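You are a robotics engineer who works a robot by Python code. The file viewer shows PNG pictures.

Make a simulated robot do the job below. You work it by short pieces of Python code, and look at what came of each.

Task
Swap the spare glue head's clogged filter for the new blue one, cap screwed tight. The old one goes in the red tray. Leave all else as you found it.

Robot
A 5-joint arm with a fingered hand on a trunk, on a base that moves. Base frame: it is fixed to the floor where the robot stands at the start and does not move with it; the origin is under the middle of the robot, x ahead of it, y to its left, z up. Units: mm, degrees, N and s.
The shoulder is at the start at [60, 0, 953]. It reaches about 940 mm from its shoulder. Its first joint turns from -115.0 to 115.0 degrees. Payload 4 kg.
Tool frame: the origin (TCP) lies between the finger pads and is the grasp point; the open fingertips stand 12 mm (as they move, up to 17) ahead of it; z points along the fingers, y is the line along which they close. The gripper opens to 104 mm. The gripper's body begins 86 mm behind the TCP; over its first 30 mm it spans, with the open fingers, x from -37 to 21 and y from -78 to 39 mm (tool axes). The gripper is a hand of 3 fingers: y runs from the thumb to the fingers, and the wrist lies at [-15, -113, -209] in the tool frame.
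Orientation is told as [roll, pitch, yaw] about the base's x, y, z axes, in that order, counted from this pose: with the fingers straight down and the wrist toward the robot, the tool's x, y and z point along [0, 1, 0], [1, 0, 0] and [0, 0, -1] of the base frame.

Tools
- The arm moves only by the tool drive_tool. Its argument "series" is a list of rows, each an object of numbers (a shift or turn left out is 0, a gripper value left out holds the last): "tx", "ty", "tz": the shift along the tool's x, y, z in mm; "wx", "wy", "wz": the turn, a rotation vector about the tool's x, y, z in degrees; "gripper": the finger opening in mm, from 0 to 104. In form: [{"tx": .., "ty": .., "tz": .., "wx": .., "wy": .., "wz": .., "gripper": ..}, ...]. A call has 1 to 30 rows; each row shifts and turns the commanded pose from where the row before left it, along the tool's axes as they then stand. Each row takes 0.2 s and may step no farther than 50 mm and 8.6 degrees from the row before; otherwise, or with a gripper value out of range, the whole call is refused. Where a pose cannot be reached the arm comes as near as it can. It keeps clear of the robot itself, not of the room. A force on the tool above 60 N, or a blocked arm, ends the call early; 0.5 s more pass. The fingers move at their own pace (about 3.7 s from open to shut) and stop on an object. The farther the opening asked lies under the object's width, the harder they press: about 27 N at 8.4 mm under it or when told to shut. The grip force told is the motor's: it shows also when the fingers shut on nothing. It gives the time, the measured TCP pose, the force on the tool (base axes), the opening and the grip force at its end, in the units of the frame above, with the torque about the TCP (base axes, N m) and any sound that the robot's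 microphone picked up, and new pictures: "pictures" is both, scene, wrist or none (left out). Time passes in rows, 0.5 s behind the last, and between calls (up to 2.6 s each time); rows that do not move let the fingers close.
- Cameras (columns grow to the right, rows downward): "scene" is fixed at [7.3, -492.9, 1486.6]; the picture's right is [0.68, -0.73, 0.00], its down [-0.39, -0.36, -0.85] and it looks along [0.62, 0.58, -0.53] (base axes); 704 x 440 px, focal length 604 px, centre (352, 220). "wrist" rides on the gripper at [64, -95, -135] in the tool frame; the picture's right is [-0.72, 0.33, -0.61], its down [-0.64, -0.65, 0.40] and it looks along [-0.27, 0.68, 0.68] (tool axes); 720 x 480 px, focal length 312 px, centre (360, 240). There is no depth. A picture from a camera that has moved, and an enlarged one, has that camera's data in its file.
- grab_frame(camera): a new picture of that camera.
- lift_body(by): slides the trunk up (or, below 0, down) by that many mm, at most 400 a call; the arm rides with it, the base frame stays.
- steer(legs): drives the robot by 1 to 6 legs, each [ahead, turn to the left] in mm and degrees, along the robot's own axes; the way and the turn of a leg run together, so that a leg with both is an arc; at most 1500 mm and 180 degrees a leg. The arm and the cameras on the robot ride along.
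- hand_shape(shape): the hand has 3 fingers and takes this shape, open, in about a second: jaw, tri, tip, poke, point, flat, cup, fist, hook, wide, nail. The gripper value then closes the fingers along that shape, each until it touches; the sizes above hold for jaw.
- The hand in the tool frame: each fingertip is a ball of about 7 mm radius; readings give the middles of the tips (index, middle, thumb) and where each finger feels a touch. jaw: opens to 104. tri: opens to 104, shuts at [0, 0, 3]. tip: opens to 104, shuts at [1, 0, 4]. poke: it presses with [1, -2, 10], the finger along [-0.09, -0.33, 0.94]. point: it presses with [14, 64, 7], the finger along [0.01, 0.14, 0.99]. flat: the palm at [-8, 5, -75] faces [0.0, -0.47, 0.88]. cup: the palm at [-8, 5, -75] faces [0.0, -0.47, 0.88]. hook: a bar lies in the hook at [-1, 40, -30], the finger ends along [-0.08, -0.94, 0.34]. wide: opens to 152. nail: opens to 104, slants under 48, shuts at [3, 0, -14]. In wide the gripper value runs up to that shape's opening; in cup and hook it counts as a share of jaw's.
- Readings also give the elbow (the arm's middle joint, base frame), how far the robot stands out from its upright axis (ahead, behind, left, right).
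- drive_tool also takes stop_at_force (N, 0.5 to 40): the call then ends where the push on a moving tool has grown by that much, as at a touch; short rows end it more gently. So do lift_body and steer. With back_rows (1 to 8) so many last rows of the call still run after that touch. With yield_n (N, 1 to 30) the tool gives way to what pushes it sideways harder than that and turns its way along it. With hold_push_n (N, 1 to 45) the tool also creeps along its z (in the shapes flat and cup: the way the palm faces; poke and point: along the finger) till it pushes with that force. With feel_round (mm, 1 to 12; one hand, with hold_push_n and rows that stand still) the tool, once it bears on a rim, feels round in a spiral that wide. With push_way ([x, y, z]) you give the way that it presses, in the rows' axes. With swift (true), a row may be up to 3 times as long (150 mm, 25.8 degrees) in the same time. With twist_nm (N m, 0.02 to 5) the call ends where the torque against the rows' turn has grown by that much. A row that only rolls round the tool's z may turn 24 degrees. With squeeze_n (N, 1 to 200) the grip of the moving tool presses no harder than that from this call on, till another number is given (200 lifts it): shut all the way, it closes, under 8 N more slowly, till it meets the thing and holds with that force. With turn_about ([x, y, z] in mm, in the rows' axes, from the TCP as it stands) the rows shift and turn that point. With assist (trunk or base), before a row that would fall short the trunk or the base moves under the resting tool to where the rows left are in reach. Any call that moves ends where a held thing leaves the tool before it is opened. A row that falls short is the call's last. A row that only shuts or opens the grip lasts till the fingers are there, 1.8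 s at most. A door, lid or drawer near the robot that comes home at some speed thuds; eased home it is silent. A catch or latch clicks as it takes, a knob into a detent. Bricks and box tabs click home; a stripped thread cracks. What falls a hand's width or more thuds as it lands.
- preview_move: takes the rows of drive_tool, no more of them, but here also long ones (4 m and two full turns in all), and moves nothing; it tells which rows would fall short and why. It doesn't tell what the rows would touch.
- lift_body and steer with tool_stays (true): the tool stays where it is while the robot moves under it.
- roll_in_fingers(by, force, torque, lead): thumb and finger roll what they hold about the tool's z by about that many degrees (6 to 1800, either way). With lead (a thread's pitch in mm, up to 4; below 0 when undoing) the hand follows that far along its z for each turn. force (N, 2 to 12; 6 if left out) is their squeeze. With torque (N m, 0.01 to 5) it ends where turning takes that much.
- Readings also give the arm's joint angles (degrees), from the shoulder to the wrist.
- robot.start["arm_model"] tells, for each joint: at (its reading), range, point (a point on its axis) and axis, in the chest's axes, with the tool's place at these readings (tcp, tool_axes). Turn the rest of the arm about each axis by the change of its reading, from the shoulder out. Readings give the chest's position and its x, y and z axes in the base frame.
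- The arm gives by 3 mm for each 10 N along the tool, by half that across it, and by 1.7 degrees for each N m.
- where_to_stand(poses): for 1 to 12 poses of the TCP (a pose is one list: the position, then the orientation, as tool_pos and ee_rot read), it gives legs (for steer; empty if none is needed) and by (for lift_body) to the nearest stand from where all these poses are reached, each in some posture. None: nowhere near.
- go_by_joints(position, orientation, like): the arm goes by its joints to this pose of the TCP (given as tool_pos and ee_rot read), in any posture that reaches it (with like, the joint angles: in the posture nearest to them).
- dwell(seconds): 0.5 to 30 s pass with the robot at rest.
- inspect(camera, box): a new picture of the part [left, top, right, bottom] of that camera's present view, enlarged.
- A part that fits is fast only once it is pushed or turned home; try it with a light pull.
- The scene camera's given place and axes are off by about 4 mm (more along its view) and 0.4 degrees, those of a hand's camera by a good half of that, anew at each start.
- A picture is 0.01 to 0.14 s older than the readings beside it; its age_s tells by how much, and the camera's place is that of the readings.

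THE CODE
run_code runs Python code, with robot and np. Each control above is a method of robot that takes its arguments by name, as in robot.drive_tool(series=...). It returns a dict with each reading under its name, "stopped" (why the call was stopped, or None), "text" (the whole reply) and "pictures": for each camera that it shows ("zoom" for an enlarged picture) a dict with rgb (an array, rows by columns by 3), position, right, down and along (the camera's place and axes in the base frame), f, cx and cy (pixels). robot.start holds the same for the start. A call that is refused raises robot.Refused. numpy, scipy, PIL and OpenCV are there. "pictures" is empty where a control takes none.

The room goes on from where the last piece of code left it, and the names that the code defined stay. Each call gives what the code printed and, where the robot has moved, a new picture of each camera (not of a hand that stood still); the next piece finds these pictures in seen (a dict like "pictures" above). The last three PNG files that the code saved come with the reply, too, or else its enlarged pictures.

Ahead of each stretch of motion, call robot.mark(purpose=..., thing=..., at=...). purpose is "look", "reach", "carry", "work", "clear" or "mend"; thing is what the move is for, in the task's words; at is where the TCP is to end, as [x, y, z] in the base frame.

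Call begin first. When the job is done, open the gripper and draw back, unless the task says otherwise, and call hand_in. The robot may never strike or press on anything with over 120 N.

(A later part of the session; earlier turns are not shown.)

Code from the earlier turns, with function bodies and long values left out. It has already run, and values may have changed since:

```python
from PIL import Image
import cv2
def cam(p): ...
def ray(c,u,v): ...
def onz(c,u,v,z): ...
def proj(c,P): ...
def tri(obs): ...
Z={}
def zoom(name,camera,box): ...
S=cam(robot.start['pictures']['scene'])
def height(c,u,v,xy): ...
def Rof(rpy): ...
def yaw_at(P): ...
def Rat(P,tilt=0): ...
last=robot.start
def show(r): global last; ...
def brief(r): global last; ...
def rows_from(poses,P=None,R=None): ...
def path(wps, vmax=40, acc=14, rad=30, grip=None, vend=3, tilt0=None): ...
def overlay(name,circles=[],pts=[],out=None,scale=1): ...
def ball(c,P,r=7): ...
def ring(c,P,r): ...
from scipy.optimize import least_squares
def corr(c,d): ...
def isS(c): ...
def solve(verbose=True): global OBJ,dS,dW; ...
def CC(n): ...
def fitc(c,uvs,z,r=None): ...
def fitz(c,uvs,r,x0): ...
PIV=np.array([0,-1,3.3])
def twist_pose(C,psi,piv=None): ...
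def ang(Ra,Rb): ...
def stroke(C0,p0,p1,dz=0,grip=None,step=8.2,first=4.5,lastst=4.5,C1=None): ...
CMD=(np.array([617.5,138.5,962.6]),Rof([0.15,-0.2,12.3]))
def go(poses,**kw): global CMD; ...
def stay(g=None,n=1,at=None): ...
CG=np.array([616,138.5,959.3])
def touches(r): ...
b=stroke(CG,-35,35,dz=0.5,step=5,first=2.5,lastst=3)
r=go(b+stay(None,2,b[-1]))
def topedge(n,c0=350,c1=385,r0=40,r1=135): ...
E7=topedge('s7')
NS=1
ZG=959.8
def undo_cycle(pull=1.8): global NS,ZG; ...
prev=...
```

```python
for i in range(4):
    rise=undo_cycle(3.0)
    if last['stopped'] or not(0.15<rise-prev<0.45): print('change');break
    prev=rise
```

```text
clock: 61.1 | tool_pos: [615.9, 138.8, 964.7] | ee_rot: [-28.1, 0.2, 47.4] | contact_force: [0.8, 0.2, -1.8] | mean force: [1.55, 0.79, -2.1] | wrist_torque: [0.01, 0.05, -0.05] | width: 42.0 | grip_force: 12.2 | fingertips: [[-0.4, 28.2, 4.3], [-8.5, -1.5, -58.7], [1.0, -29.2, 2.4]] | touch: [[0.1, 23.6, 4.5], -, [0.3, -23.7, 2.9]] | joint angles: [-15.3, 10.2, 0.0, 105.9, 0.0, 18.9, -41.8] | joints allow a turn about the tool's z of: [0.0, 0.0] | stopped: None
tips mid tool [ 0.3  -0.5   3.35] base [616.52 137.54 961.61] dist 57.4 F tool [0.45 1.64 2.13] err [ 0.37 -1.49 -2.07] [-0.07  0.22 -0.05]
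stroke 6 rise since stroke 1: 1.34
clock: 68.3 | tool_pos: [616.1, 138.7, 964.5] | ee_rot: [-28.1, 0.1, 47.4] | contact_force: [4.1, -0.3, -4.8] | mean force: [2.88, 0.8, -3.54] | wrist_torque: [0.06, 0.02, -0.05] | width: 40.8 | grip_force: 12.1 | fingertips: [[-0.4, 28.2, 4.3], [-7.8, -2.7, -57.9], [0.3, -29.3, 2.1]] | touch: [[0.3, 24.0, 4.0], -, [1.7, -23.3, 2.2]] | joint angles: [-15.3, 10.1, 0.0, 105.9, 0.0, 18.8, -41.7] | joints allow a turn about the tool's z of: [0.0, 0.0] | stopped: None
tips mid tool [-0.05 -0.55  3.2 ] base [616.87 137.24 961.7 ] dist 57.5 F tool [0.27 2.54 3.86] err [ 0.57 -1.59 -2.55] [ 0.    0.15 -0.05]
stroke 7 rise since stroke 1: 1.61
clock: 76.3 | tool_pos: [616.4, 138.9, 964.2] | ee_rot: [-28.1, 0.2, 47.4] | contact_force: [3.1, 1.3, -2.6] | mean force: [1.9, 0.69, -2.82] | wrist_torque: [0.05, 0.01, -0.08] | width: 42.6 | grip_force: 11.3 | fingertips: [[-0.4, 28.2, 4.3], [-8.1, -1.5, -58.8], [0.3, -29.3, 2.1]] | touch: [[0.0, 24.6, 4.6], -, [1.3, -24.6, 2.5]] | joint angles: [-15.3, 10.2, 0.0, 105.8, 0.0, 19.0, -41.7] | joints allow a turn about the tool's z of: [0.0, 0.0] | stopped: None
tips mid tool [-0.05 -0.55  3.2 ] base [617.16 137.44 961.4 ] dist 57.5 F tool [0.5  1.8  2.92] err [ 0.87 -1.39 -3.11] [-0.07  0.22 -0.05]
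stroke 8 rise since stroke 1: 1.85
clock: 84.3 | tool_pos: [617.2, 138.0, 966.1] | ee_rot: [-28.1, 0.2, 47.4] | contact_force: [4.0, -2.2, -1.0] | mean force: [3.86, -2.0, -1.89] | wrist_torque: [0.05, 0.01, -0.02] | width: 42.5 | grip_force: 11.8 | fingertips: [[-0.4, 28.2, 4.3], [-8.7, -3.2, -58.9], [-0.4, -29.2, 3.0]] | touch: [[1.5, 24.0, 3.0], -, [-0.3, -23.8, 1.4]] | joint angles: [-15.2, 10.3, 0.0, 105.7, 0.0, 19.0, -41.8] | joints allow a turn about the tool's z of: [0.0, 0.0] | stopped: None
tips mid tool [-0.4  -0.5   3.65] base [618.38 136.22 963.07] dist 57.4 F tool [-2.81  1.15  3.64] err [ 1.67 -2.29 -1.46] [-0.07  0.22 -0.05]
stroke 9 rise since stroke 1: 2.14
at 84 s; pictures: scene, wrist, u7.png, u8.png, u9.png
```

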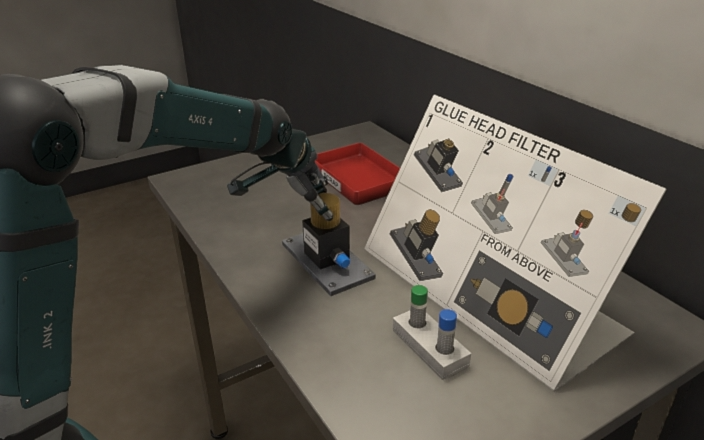

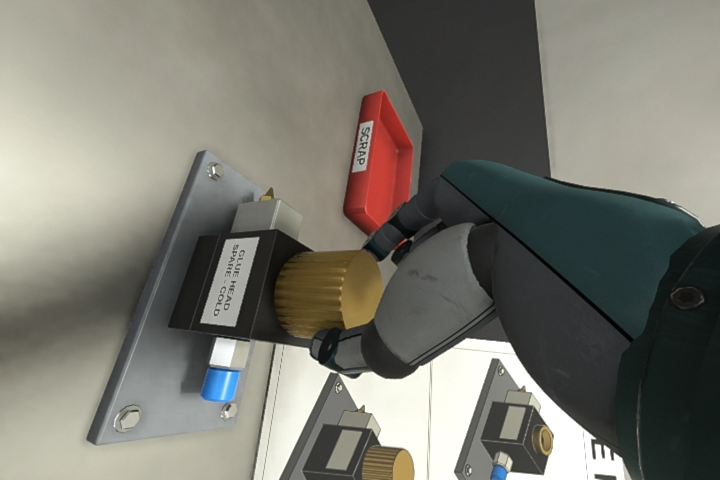

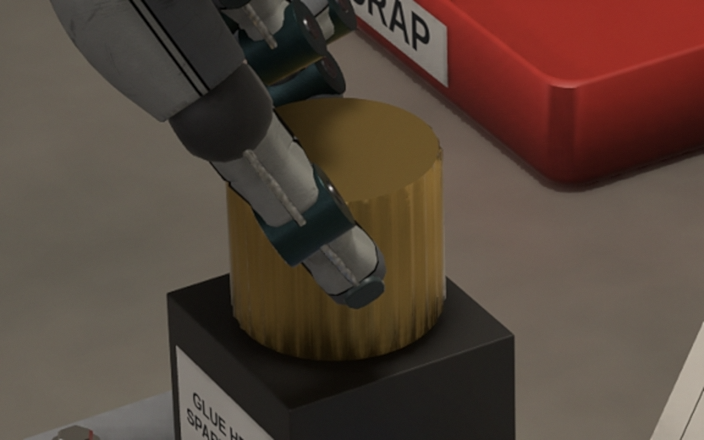

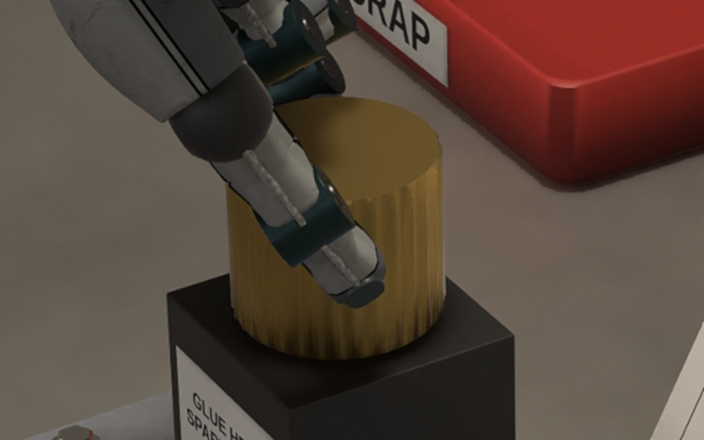

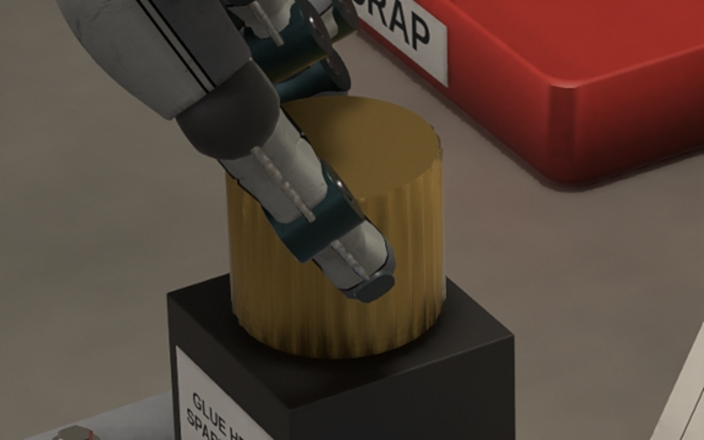

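```python
for i in range(4):
    rise=undo_cycle(3.0)
    if last['stopped'] or not(0.15<rise-prev<0.45): print('change');break
    prev=rise
```

```text
clock: 92.3 | tool_pos: [616.2, 138.9, 965.8] | ee_rot: [-28.4, 0.1, 47.6] | contact_force: [2.4, -0.6, -3.1] | mean force: [2.36, -0.33, -3.41] | wrist_torque: [0.06, 0.0, -0.06] | width: 43.7 | grip_force: 12.3 | fingertips: [[1.5, 27.0, 4.1], [-8.4, -3.2, -58.5], [1.4, -30.1, 3.2]] | touch: [[0.7, 23.3, 2.8], -, [0.4, -25.4, 2.6]] | joint angles: [-15.3, 10.2, 0.0, 105.8, 0.0, 18.8, -41.9] | joints allow a turn about the tool's z of: [0.0, 0.0] | stopped: None
tips mid tool [ 1.45 -1.55  3.65] base [615.49 137.44 961.9 ] dist 57.1 F tool [-0.11  1.35  3.93] err [ 0.67 -1.39 -2.05] [-0.2  -0.07  0.15]
stroke 10 rise since stroke 1: 2.45
clock: 99.5 | tool_pos: [616.6, 138.6, 966.9] | ee_rot: [-28.1, 0.3, 47.4] | contact_force: [1.3, 0.0, -2.8] | mean force: [0.66, 1.56, -3.08] | wrist_torque: [0.05, -0.01, -0.02] | width: 41.8 | grip_force: 12.2 | fingertips: [[0.3, 27.8, 3.8], [-8.8, -2.5, -58.8], [0.4, -28.7, 3.3]] | touch: [[-0.4, 23.1, 4.4], -, [0.7, -24.1, 3.3]] | joint angles: [-15.3, 10.2, 0.0, 105.7, 0.0, 19.2, -41.8] | joints allow a turn about the tool's z of: [0.0, 0.0] | stopped: None
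tips mid tool [ 0.35 -0.45  3.55] base [617.29 137.33 963.61] dist 56.5 F tool [1.95 1.61 2.44] err [ 1.07 -1.69 -1.25] [-0.14  0.29 -0.05]
stroke 11 rise since stroke 1: 2.70
clock: 106.7 | tool_pos: [616.1, 140.4, 967.4] | ee_rot: [-28.2, 0.3, 47.6] | contact_force: [2.2, -0.9, -2.0] | mean force: [2.33, 0.08, -1.92] | wrist_torque: [0.03, 0.02, -0.04] | width: 40.5 | grip_force: 11.9 | fingertips: [[0.3, 27.8, 3.8], [-8.8, -2.5, -58.8], [1.0, -29.9, 2.5]] | touch: [[0.2, 23.0, 4.0], -, [1.0, -24.1, 3.2]] | joint angles: [-15.3, 10.1, 0.0, 105.7, 0.0, 19.1, -41.8] | joints allow a turn about the tool's z of: [0.0, 0.0] | stopped: None
tips mid tool [ 0.65 -1.05  3.15] base [616.06 139.   964.32] dist 57.7 F tool [-0.57  1.64  2.47] err [ 0.57  0.11 -1.01] [-0.21  0.21  0.15]
stroke 12 rise since stroke 1: 2.98
clock: 113.9 | tool_pos: [615.8, 140.2, 967.3] | ee_rot: [-28.0, 0.2, 47.2] | contact_force: [0.5, 1.0, -2.8] | mean force: [1.26, 0.82, -3.16] | wrist_torque: [0.05, -0.05, -0.05] | width: 39.2 | grip_force: 11.9 | fingertips: [[0.3, 27.8, 3.8], [-9.2, -1.9, -57.9], [0.5, -29.1, 2.9]] | touch: [[-0.2, 24.3, 4.6], -, [-0.1, -23.7, 2.9]] | joint angles: [-15.3, 10.2, 0.0, 105.6, 0.0, 19.2, -41.6] | joints allow a turn about the tool's z of: [0.0, 0.0] | stopped: None
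tips mid tool [ 0.4  -0.65  3.35] base [616.25 138.89 964.16] dist 56.9 F tool [1.16 1.47 2.96] err [ 0.27 -0.09 -1.39] [-0.    0.29 -0.25]
stroke 13 rise since stroke 1: 3.23
at 114 s; pictures: scene, wrist, u11.png, u12.png, u13.png
```

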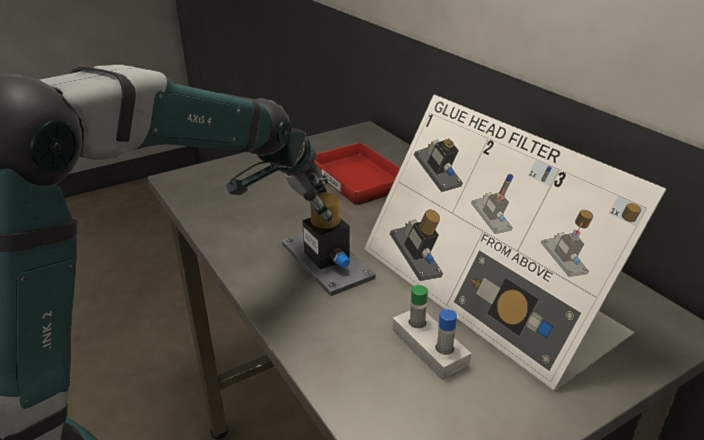

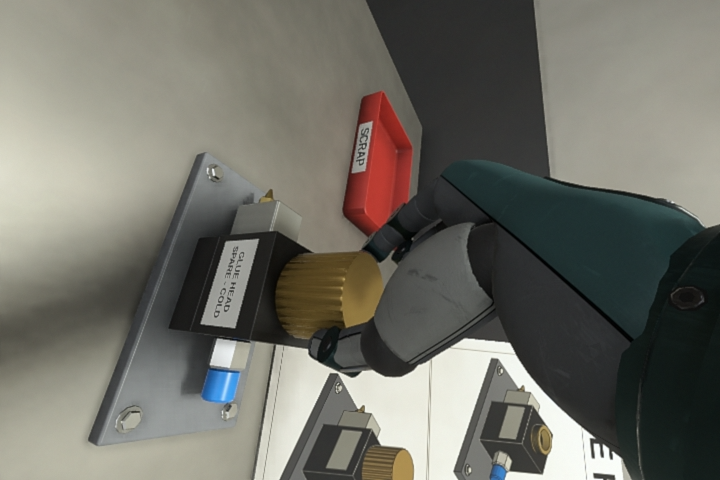

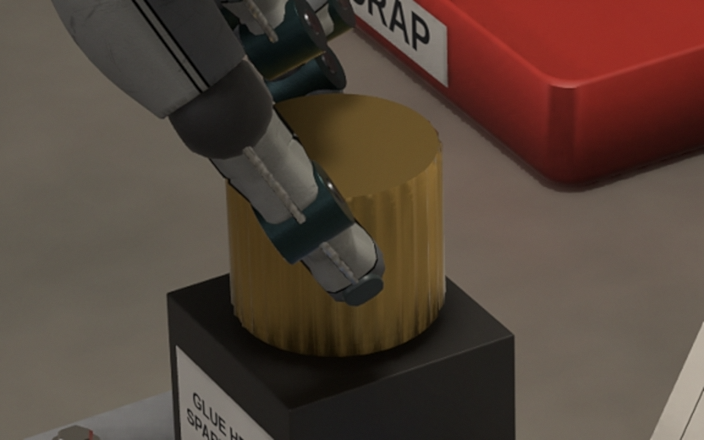

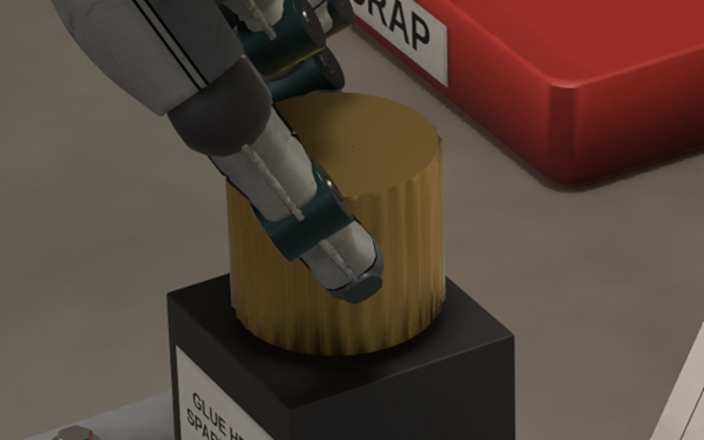

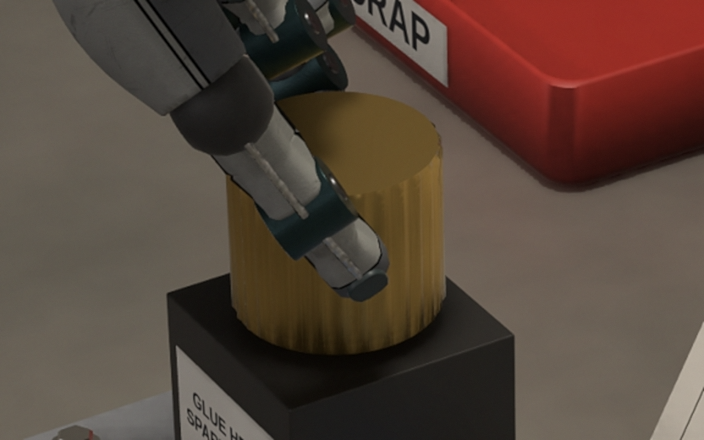

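```python
import time,io,contextlib
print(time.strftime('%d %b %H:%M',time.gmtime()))
def quiet(f,*a,**k):
    with contextlib.redirect_stdout(io.StringIO()): return f(*a,**k)
def line(): 
    r=last;return f"t={r['clock']} P={r['tool_pos']} F={r.get('mean force')} Tq={r['wrist_torque']} grip={r['grip_force']} {r.get('sound','')} {r['stopped']}"
for i in range(5):
    rise=quiet(undo_cycle,3.0);print(NS,'%.2f'%rise,line())
    if last['stopped'] or not(0.15<rise-prev<0.45): print('change',last['text']);break
    prev=rise
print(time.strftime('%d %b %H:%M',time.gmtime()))
```

```text
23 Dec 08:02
14 3.50 t=121.1 P=[617.5, 138.2, 967.0] F=[3.88, -1.65, -4.38] Tq=[0.06, -0.02, -0.03] grip=11.9  None
15 3.77 t=129.2 P=[617.2, 138.3, 966.6] F=[3.78, -2.51, -0.94] Tq=[0.02, -0.02, 0.0] grip=12.1  None
16 4.05 t=137.1 P=[615.2, 138.5, 968.1] F=[0.67, 1.02, -2.81] Tq=[0.05, 0.02, -0.05] grip=12.3  None
17 4.32 t=144.5 P=[617.8, 138.7, 969.9] F=[2.8, 2.86, -4.96] Tq=[0.09, 0.0, -0.02] grip=11.8  None
18 4.58 t=153.2 P=[616.9, 138.4, 968.7] F=[0.6, 0.91, -3.27] Tq=[0.02, -0.03, -0.06] grip=11.4  None
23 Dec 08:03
at 153 s; pictures: scene, wrist, u16.png, u17.png, u18.png
```

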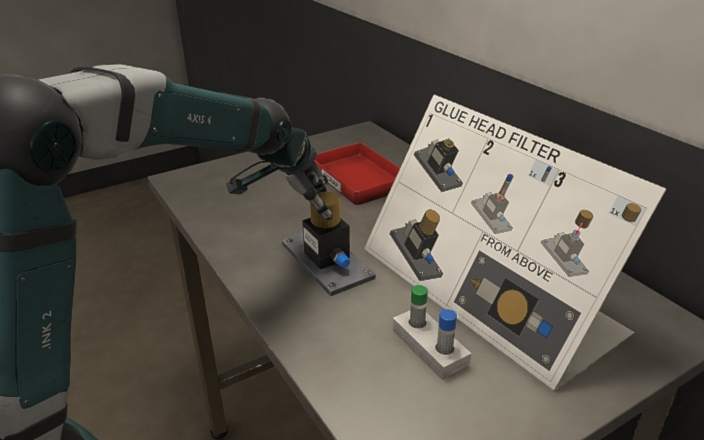

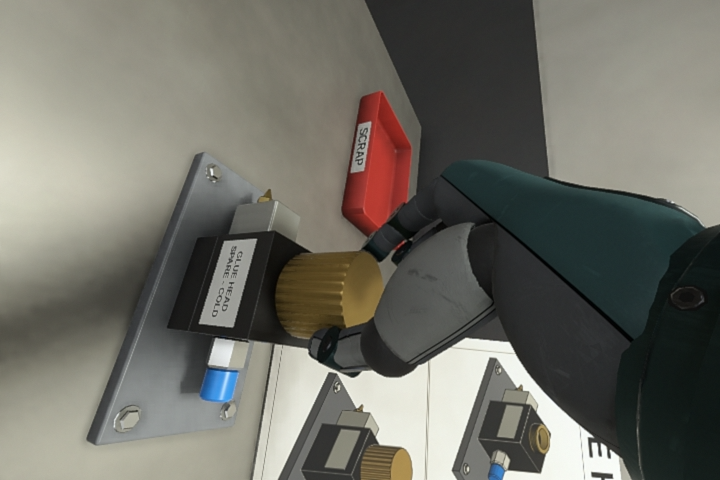

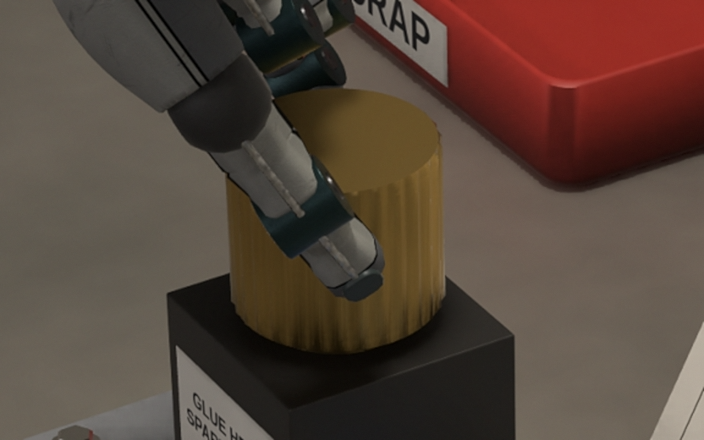

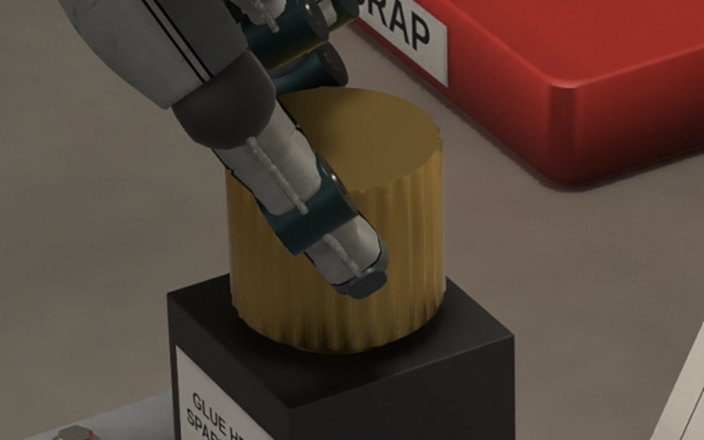

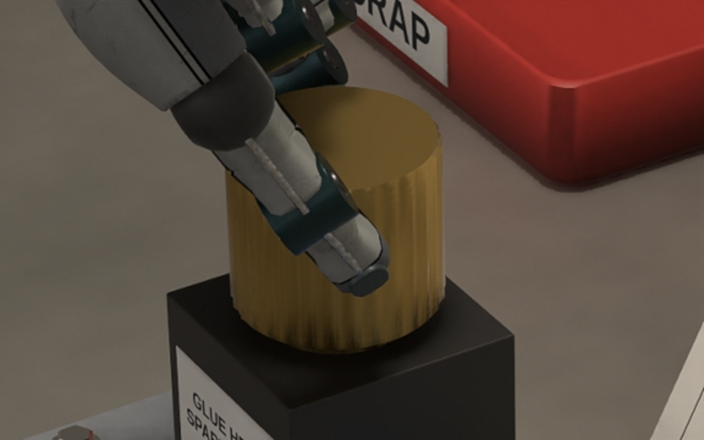

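```python
for i in range(6):
    rise=quiet(undo_cycle,3.0);print(NS,'%.2f'%rise,line())
    if last['stopped'] or not(0.17<rise-prev<0.42): print('change',last['text']);break
    prev=rise
```

```text
19 4.86 t=160.2 P=[617.6, 137.6, 968.6] F=[4.39, -2.09, -1.98] Tq=[0.03, -0.02, -0.04] grip=11.2  None
20 5.12 t=168.7 P=[617.6, 137.9, 968.6] F=[4.86, -2.92, -2.62] Tq=[0.07, -0.02, -0.06] grip=11.6  None
21 5.43 t=176.3 P=[616.3, 139.5, 968.9] F=[2.11, 0.56, -4.13] Tq=[0.05, 0.0, -0.06] grip=12.2  None
22 6.08 t=184.3 P=[616.7, 140.5, 968.5] F=[-0.46, 2.01, -2.8] Tq=[0.07, 0.05, -0.02] grip=11.7  None
change clock: 184.3
tool_pos: [616.7, 140.5, 968.5]
ee_rot: [-28.1, 0.2, 47.4]
contact_force: [-0.7, 2.8, -2.1]
mean force: [-0.46, 2.01, -2.8]
wrist_torque: [0.07, 0.05, -0.02]
width: 41.6
grip_force: 11.7
shape: tip
fingertips: [[-0.2, 27.2, 3.7], [-8.8, -3.5, -59.3], [0.6, -29.8, 3.3]]
touch: [[-0.2, 23.3, 3.9], -, [0.0, -25.2, 2.8]]
joint angles: [-15.2, 10.0, 0.0, 105.3, 0.0, 19.6, -41.7]
elbow: [153.2, 25.5, 1279.9]
joints allow a turn about the tool's z of: [0.0, 0.0]
trunk travel left (down, up): [-466.0, 524.0]
robot x, y, heading: [-0.1, 2.2, 0.0]
stands out: [649.0, 286.0, 326.0, 326.0]
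chest position: [-0.5, 0.8, 951.9]
chest axes: [[1.0, 0.0001, -0.0003], [-0.0001, 1.0, -0.0003], [0.0003, 0.0003, 1.0]]
at 184 s; pictures: scene, wrist, u20.png, u21.png, u22.png
```

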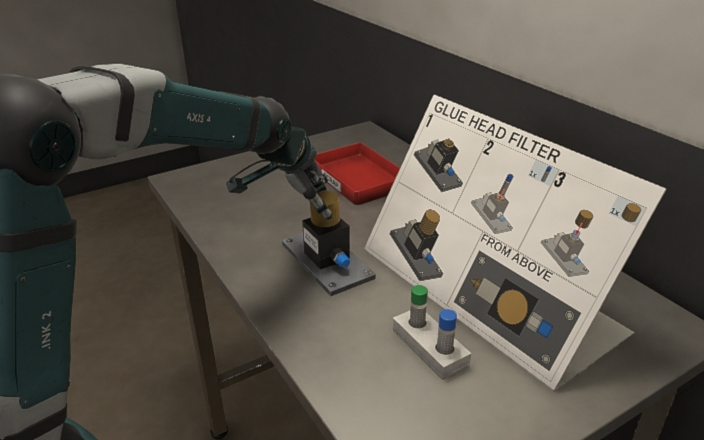

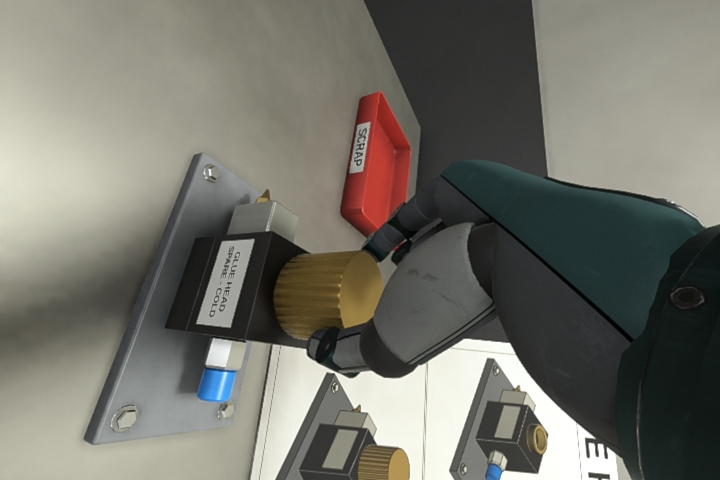

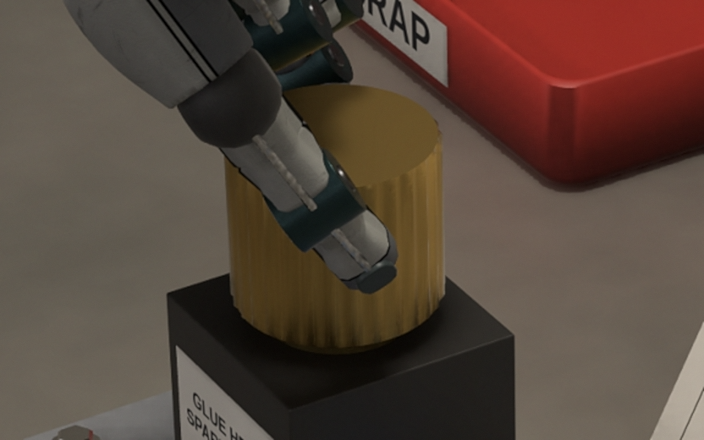

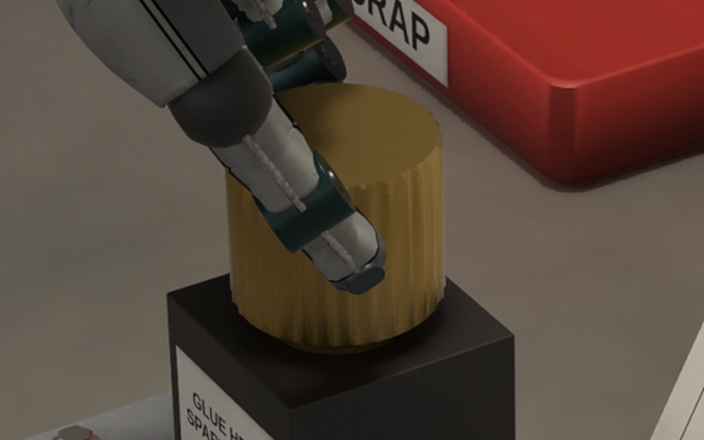

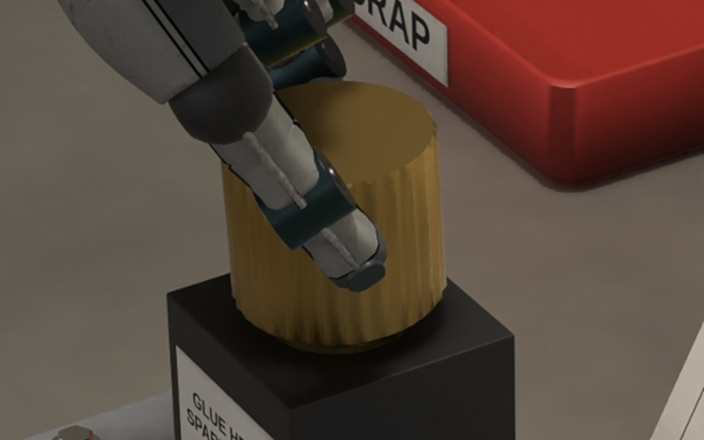

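```python
def path2(start,wps,vmax=40,acc=14,rad=30,vend=3,wt=(5,6.5)):
    # points: x,y,z,tilt,psi
    pts=[np.array(list(w)+[0]*(5-len(w)),float) for w in [start]+list(wps)]
    dense=[pts[0]]
    for i in range(1,len(pts)):
        if i<len(pts)-1:
            a,b,c=pts[i-1],pts[i],pts[i+1];la=np.linalg.norm((b-a)[:3]);lb=np.linalg.norm((c-b)[:3])
            rr=rad[i-1] if hasattr(rad,'__len__') else rad
            p=b+(a-b)*min(rr/la,0.5 if i>1 else 1);q=b+(c-b)*min(rr/lb,0.5 if i<len(pts)-2 else 1)
            dense+=list(np.linspace(dense[-1],p,60)[1:])
            dense+=[(1-s)**2*p+2*s*(1-s)*b+s*s*q for s in np.linspace(0,1,40)[1:]]
        else: dense+=list(np.linspace(dense[-1],pts[i],60)[1:])
    D=np.array(dense);dd=np.diff(D,axis=0);ds=np.sqrt((dd[:,:3]**2).sum(1)+(dd[:,3]*wt[0])**2+(dd[:,4]*wt[1])**2)+1e-9;s=np.r_[0,np.cumsum(ds)];L=s[-1]
    n=1
    while True:
        k=np.arange(n);v=np.minimum(vmax,np.minimum(acc*(k+0.6),vend+acc*(n-1-k)*0.8))
        if v.sum()>=L:break
        n+=1
    sk=np.cumsum(v)*L/v.sum()
    return np.stack([np.interp(sk,s,D[:,j]) for j in range(5)],1)
def pose_of(q,g=None):
    # q: pinch point x,y,z, tilt, psi
    if abs(q[3])>1e-6:
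        P=np.array(q[:3],float)
        for _ in range(3): R=Rat(P,q[3]);P=q[:3]-R@PIV
        return (P,R,g)
    return (*twist_pose(q[:3],q[4]),g)
def pinch(): return CMD[0]+CMD[1]@PIV
def plan(wps,tilt=0,psi=0,g=None,**k): return [pose_of(q,g) for q in path2([*pinch(),tilt,psi],wps,**k)]
Cn=pinch();print(Cn)
PARK=np.array([578,300.])
robot.mark(purpose='carry',thing='glue head cap',at=[578,300,880])
r=go(plan([[Cn[0],Cn[1],Cn[2]+48,0,35]],psi=35,vmax=5,acc=2.5),stop_at_force=8);touches(r)
zoom('s8','scene',[285,165,373,245]);zoom('w8','wrist',[150,210,420,390])
```

```text
[616.   138.5  968.23]
clock: 187.0 | tool_pos: [617.0, 138.7, 1017.9] | ee_rot: [-28.1, 0.2, 47.2] | contact_force: [0.0, -0.2, -3.2] | wrist_torque: [-0.02, 0.0, 0.02] | width: 41.6 | grip_force: 11.7 | fingertips: [[-0.2, 27.2, 3.7], [-8.8, -3.5, -59.3], [0.6, -29.8, 3.3]] | touch: [[-0.2, 23.0, 3.5], -, [1.0, -25.1, 2.8]] | joint angles: [-15.2, 7.8, 0.0, 100.0, 0.0, 27.1, -41.6] | joints allow a turn about the tool's z of: [0.0, 0.0] | stopped: None
tips mid tool [ 0.2 -1.3  3.5] base [ 617.19  136.74 1014.72] dist 57.0 F tool [ 1.39 -0.14  2.89] err [ 1.47 -1.59 -1.24] [-0.07  0.22 -0.25]
at 187 s; pictures: scene, wrist, s8.png, w8.png
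```

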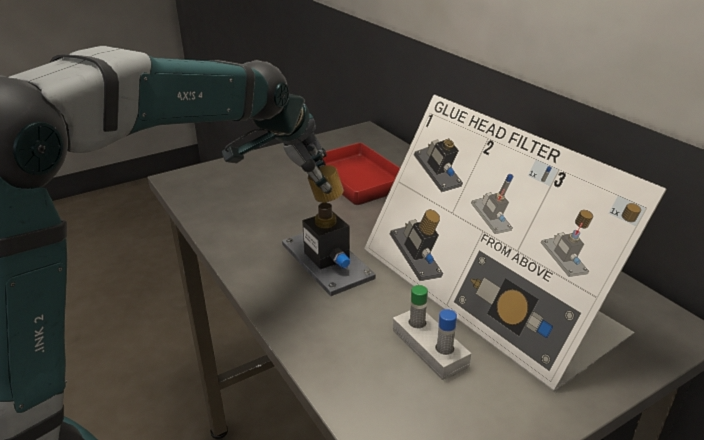

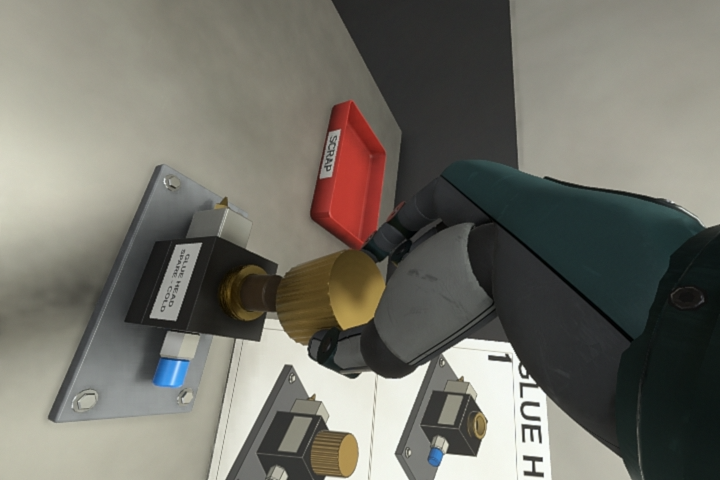

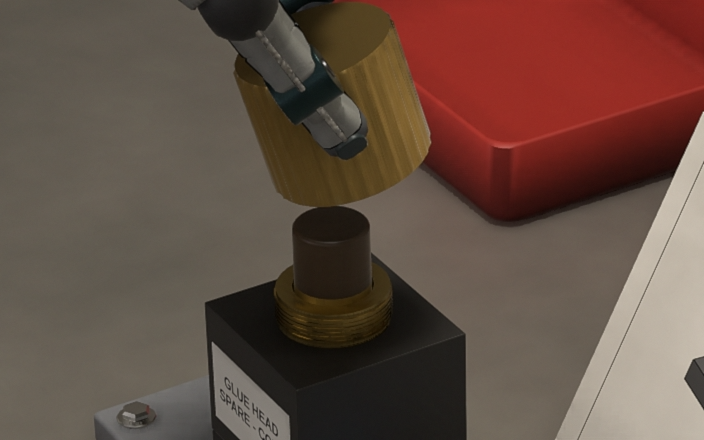

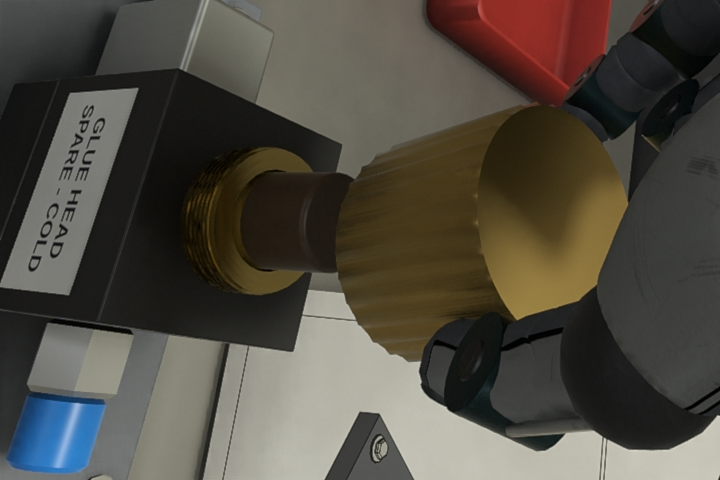

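```python
def fitcyl(obs,x0,prior=None):
    # obs: (cam, uvs, depth below top, radius) ; x: top centre, tilt vec (ax, ay)
    def f(x):
        n=np.array([x[3],x[4],1.]);n/=np.linalg.norm(n);out=[]
        for c,uvs,h,r in obs:
            O=x[:3]-n*h;a=np.cross(n,[1,0,0.]);a/=np.linalg.norm(a);b=np.cross(n,a);t=np.linspace(0,2*np.pi,721)[:,None]
            pl=proj(c,O+r*(a*np.cos(t)+b*np.sin(t)));sc=((O-c['position'])@c['along'])/c['f']
            for uv in uvs:
                k=np.argmin(np.linalg.norm(pl[:-1]-uv,axis=1));d=pl[k+1]-pl[k];d/=np.linalg.norm(d);e=uv-pl[k];out.append((d[0]*e[1]-d[1]*e[0])*sc)
        return np.array(out)
    s=least_squares(f,x0,x_scale=[1,1,1,.02,.02],diff_step=None);n=np.array([*s.x[3:],1]);n/=np.linalg.norm(n);return s.x[:3],n,np.std(s.fun)
ow=[(CC('w8'),[(478,205),(487,150),(505,120),(540,106),(580,120),(610,160),(490,270),(512,315)],0,23.8),(CC('w8'),[(337,235),(342,200),(358,170),(342,290),(360,335),(385,355)],41,24.3)]
os_=[(CC('s8'),[(235,68),(243,52),(335,5),(365,4),(388,17),(391,28),(375,52),(340,72)],0,23.8),(CC('s8'),[(281,196),(300,204),(330,206),(370,196),(405,175),(428,150),(431,137)],41,24.3)]
P=np.array(last['tool_pos']);R=Rof(last['ee_rot'])
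for o in (ow,os_,ow+os_):
    O,n,e=fitcyl(o,[613,140,1030,-.2,.2]);print(O,n,e,'tool',R.T@(O-P),R.T@n)
capO,capN=R.T@(O-P),R.T@n
for psi in (0,5,10,15,20,25): 
    Pp,Rp=twist_pose([578,300,880],psi);print(psi,Rp@capN,Pp+Rp@(capO-41*capN))
```

```text
[ 611.56  140.74 1031.6 ] [-0.17  0.2   0.97] 0.31039503263603335 tool [ -1.7   -2.25 -14.61] [-0.23  0.02 -0.97]
[ 612.61  140.44 1029.29] [-0.18  0.19  0.96] 0.2818359861046889 tool [ -1.47  -1.75 -12.12] [-0.22  0.02 -0.98]
[ 613.59  140.71 1029.53] [-0.16  0.19  0.97] 0.5174742159427396 tool [ -2.07  -0.88 -12.08] [-0.24  0.03 -0.97]
0 [ 0.14 -0.19  0.97] [573.49 306.23 855.56]
5 [ 0.12 -0.13  0.98] [573.8  304.56 855.14]
10 [ 0.09 -0.07  0.99] [574.38 302.97 854.81]
15 [ 0.06 -0.02  1.  ] [575.25 301.47 854.57]
20 [0.01 0.03 1.  ] [576.42 300.09 854.43]
25 [-0.05  0.07  1.  ] [577.91 298.85 854.4 ]
at 187 s; pictures: none, as the robot has not moved
```

```python
Cn=pinch()
ps=plan([[PARK[0]+4,PARK[1]-10,Cn[2]-8,0,19],[*PARK,930,0,19],[*PARK,886,0,19]],psi=35,vmax=32,acc=11,rad=[60,20])
print(len(ps),robot.preview_move(series=rows_from(ps,*CMD))['text'])
r=go(ps);touches(r)
u=proj(S,[*PARK,880]);print(u)
zoom('s9','scene',[int(u[0])-44,int(u[1])-45,int(u[0])+44,int(u[1])+35]);zoom('w9','wrist',[200,210,470,390]);zoom('s9h','scene',[295,185,360,250])
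```

```text
13 every row is in reach
fingertips at the last pose, as now bent (base frame): [[597.0, 319.0, 885.0], [572.0, 301.0, 949.0], [558.0, 277.0, 887.0]]
clock: 189.9 | tool_pos: [577.7, 299.5, 888.6] | ee_rot: [-13.6, 0.1, 47.3] | contact_force: [0.3, -0.2, -3.6] | wrist_torque: [-0.02, -0.05, 0.0] | width: 41.6 | grip_force: 11.8 | fingertips: [[-0.2, 27.2, 3.7], [-8.8, -3.5, -59.3], [1.1, -29.9, 3.3]] | touch: [[-0.2, 22.8, 4.2], -, [0.4, -24.8, 3.3]] | joint angles: [-29.9, 21.7, 0.0, 100.6, 0.0, 18.7, -21.9] | joints allow a turn about the tool's z of: [0.0, 0.0] | stopped: None
tips mid tool [ 0.45 -1.35  3.5 ] base [577.06 298.24 885.09] dist 57.1 F tool [0.5  0.06 3.58] err [-0.39 -1.77 -0.61] [ 0.04  0.2  -0.31]
[250.24 225.47]
at 190 s; pictures: scene, wrist, s9.png, w9.png, s9h.png
```

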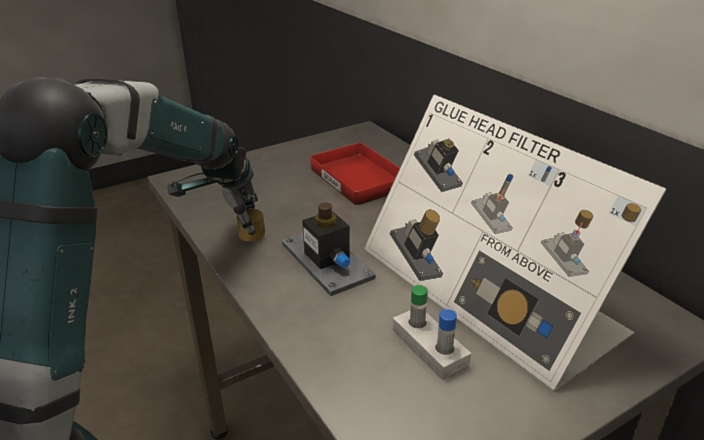

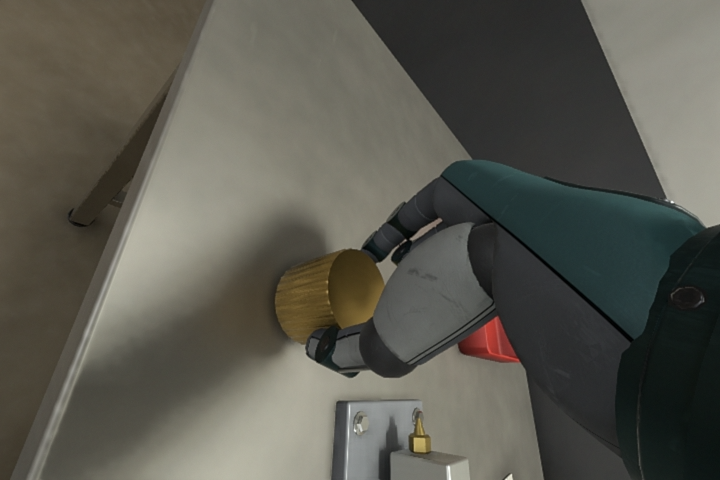

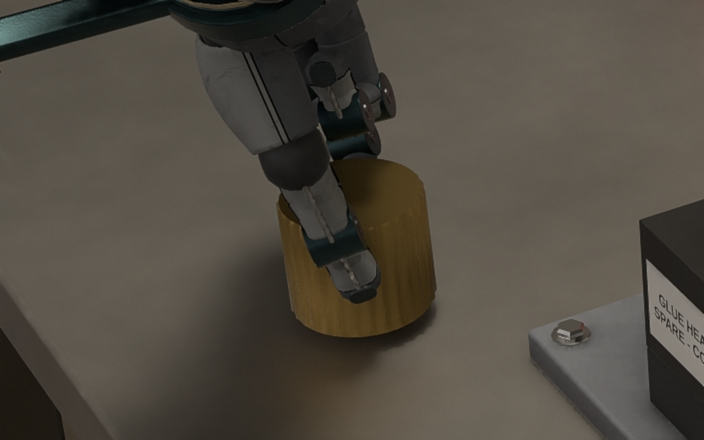

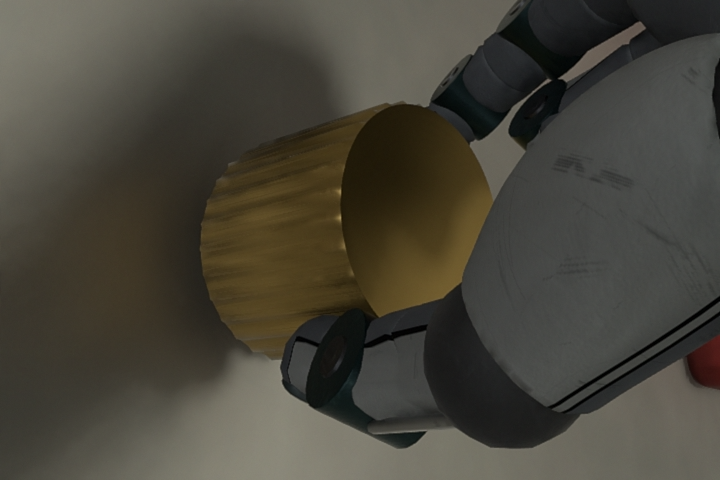

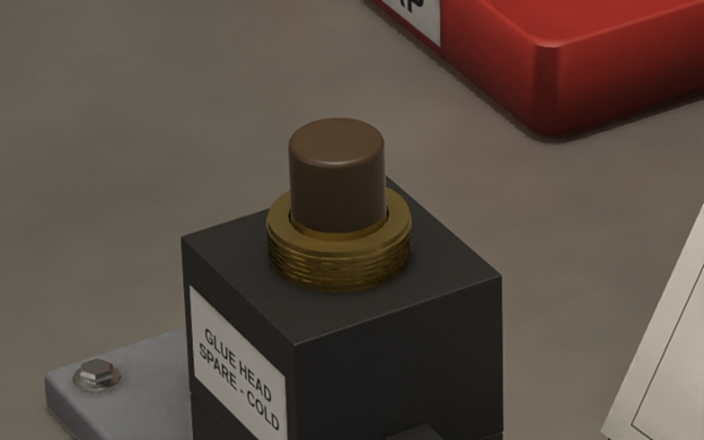

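```python
ps=[pose_of([*PARK,z,0,19]) for z in np.arange(884,872.9,-1.5)]
r=go(ps,stop_at_force=2.5);touches(r)
c=CC('s9h');AX=np.array([616.8,139.3])
print('filter top',height(c,336.5,141,AX),'neck top',height(c,339,220,AX))
zn=height(c,339,220,AX)[2]
print('neck',fitc(c,[(267,221),(275,238),(300,251),(340,255),(380,248),(404,233),(411,218),(403,201),(276,203)],zn),'bore',fitc(c,[(288,218),(300,235),(340,243),(378,234),(389,215)],zn))
print('filter dia',np.linalg.norm(height(c,289,150,AX)-height(c,384,148,AX)))
```

```text
clock: 191.8 | tool_pos: [578.5, 300.9, 881.6] | ee_rot: [-13.5, 0.1, 47.3] | contact_force: [-1.0, 0.4, -0.7] | wrist_torque: [0.01, -0.03, -0.03] | width: 41.6 | grip_force: 11.8 | fingertips: [[-0.2, 27.2, 3.7], [-8.8, -3.5, -59.3], [1.1, -29.9, 3.3]] | touch: [[0.4, 22.5, 3.7], -, [0.9, -25.1, 2.6]] | joint angles: [-30.0, 22.4, 0.0, 100.9, 0.0, 17.8, -21.9] | joints allow a turn about the tool's z of: [0.0, 0.0] | stopped in row 7: the force on the tool changed by as much as was asked; the commanded pose now lies on the row's line, as far along as the tool got | stopped: stopped in row 7: the force on the tool changed by as much as was asked; the commanded pose now lies on the row's line, as far along as the tool got
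CMD reset to measured
tips mid tool [ 0.45 -1.35  3.5 ] base [577.86 299.65 878.09] dist 57.1 F tool [ 1.14 -0.38  0.45] err [0. 0. 0.] [0. 0. 0.]
filter top [616.7  139.39 966.32] neck top [616.69 139.41 943.22]
neck (array([617.39, 140.16,  18.  ]), np.float64(0.20192635146030427)) bore (array([617.81, 140.56,  12.78]), np.float64(0.19154386523530617))
filter dia 23.64222759973143
at 192 s; pictures: scene, wrist
```

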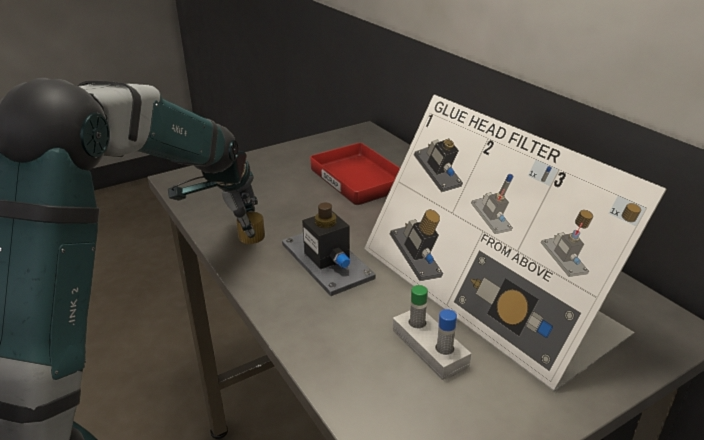

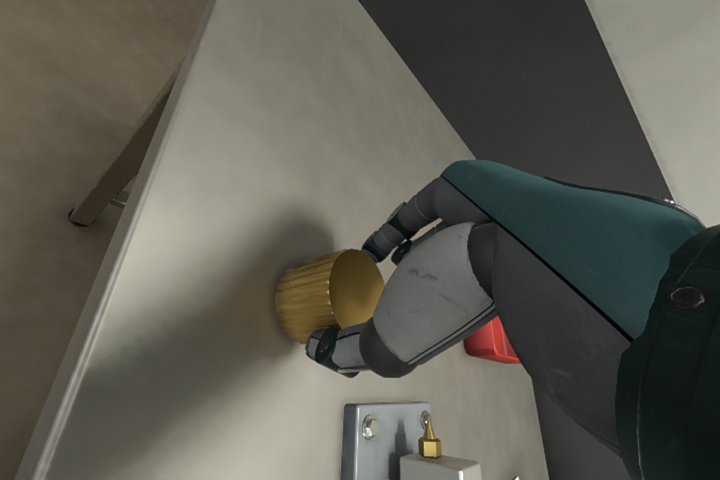

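```python
CMD=pose_of([*PARK,878.5,0,19])[:2]
AXC=np.array([615.2,139.7])
robot.mark(purpose='clear',thing='glue head cap',at=[578,300,920])
quiet(go,stay(60))
zoom('wpark','wrist',[200,210,470,390]);zoom('spark','scene',[206,180,294,260])
robot.mark(purpose='reach',thing='clogged filter',at=[616,140,960])
Q=path2([*pinch(),0,19],[[*PARK,992,0,10],[*AXC,995,0,0],[*AXC,957,0,0]],vmax=30,acc=9,rad=[65,20],vend=2)
ps=[pose_of(q,60 if (q[2]<925 and q[1]>250) else 40) for q in Q]
print(len(ps),robot.preview_move(series=rows_from(ps,*CMD))['text'])
r=go(ps);touches(r)
zoom('s10','scene',[295,185,360,250]);zoom('w10','wrist',[255,235,420,375])
```

```text
15 every row is in reach
fingertips at the last pose, as now bent (base frame): [[652.0, 147.0, 956.0], [614.0, 129.0, 1008.0], [578.0, 130.0, 957.0]]
clock: 196.6 | tool_pos: [616.4, 139.8, 959.8] | ee_rot: [0.0, 0.3, 12.6] | contact_force: [1.4, 0.4, -0.1] | wrist_torque: [0.04, -0.01, 0.0] | width: 38.9 | grip_force: 0.1 | fingertips: [[-0.4, 27.0, 4.6], [-8.6, -4.2, -46.9], [0.6, -27.7, 3.7]] | joint angles: [-12.5, 14.1, 0.0, 98.8, 0.0, 30.5, -0.1] | joints allow a turn about the tool's z of: [0.0, 0.0] | stopped: None
tips mid tool [ 0.1  -0.35  4.15] base [616.02 139.82 955.65] dist 54.7 F tool [0.08 1.45 0.09] err [ 0.22 -0.12 -0.5 ] [-0.06  0.3   0.01]
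at 197 s; pictures: scene, wrist, spark.png, s10.png, w10.png
```

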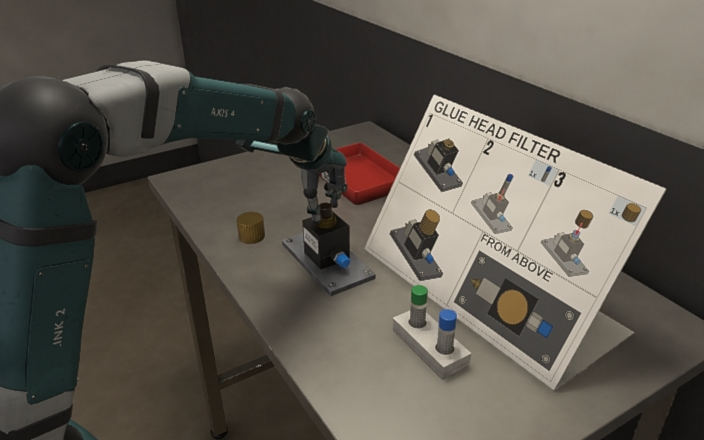

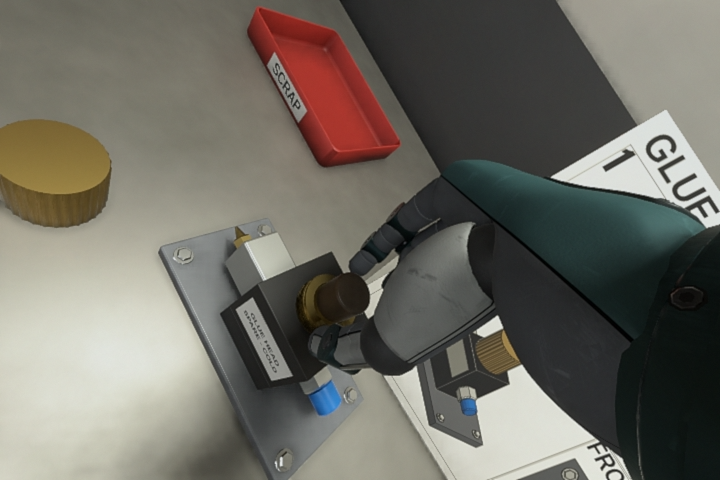

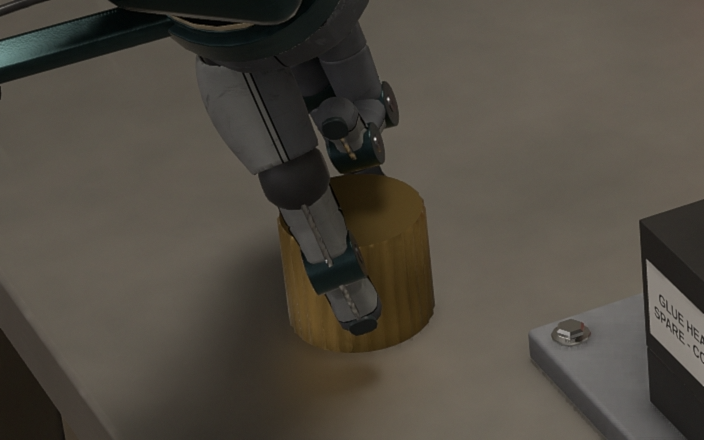

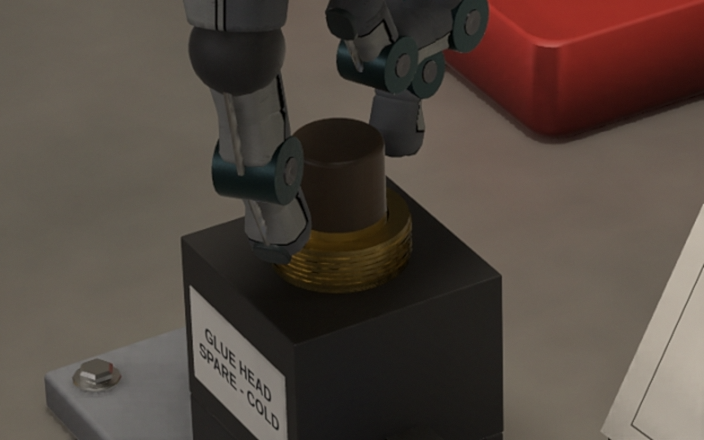

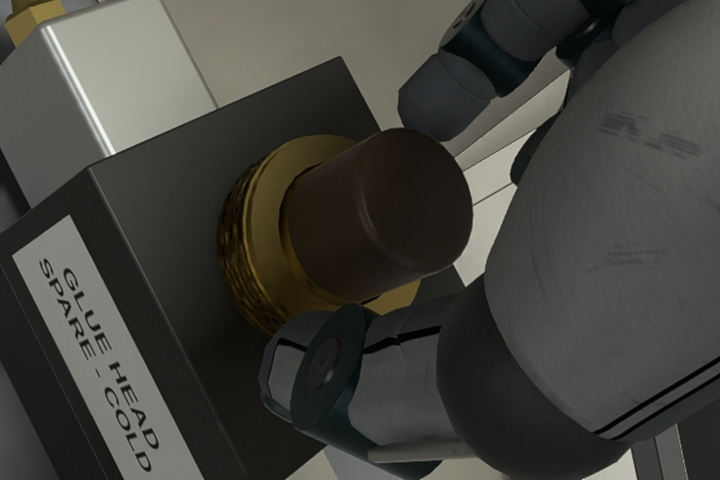

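```python
zoom('w10cap','wrist',[0,100,180,240]);zoom('w10tray','wrist',[200,0,455,170]);zoom('s10cap','scene',[215,200,290,252])
r=go(stay(12,3),squeeze_n=16);touches(r);GOLD=dict(r);CMDOLD=CMD
zoom('w11','wrist',[255,235,420,375])
robot.mark(purpose='work',thing='clogged filter',at=[616,140,1040])
r=go(plan([[*AXC,1037]],vmax=5,acc=2.5),stop_at_force=14);touches(r)
zoom('s12','scene',[275,145,385,245]);zoom('w12','wrist',[210,235,420,375])
```

```text
clock: 198.1 | tool_pos: [616.4, 140.0, 959.6] | ee_rot: [-0.1, 0.3, 12.6] | contact_force: [0.4, 1.3, 0.3] | mean force: [0.13, 0.02, 0.2] | wrist_torque: [-0.02, 0.01, 0.0] | width: 19.4 | grip_force: 15.5 | fingertips: [[-0.1, 16.7, 4.7], [-9.5, -2.5, -54.6], [0.2, -17.6, 3.3]] | touch: [[-0.2, 12.3, 3.7], -, [1.0, -12.1, 2.9]] | joint angles: [-12.5, 14.1, 0.0, 98.8, 0.0, 30.4, -0.1] | joints allow a turn about the tool's z of: [0.0, 0.0] | stopped: None
tips mid tool [ 0.05 -0.45  4.  ] base [615.93 139.94 955.6 ] dist 34.3 F tool [-0.01  0.13 -0.2 ] err [ 0.22  0.08 -0.7 ] [-0.15  0.27  0.01]
clock: 202.2 | tool_pos: [615.7, 138.4, 1039.0] | ee_rot: [-0.1, 0.3, 12.5] | contact_force: [0.2, -0.1, -0.7] | wrist_torque: [0.0, 0.0, 0.0] | width: 18.1 | grip_force: 15.8 | fingertips: [[-0.1, 16.7, 4.7], [-8.7, -3.2, -59.3], [0.2, -17.6, 3.3]] | touch: [[0.3, 12.6, 3.6], -, [0.1, -11.8, 2.9]] | joint angles: [-12.4, 11.6, 0.0, 89.0, 0.0, 42.7, -0.1] | joints allow a turn about the tool's z of: [0.0, 0.0] | stopped: None
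tips mid tool [ 0.05 -0.45  4.  ] base [ 615.23  138.34 1035.  ] dist 34.3 F tool [-0.14  0.18  0.7 ] err [-0.48 -1.52 -1.3 ] [-0.15  0.27 -0.09]
at 202 s; pictures: scene, wrist, w11.png, s12.png, w12.png
```

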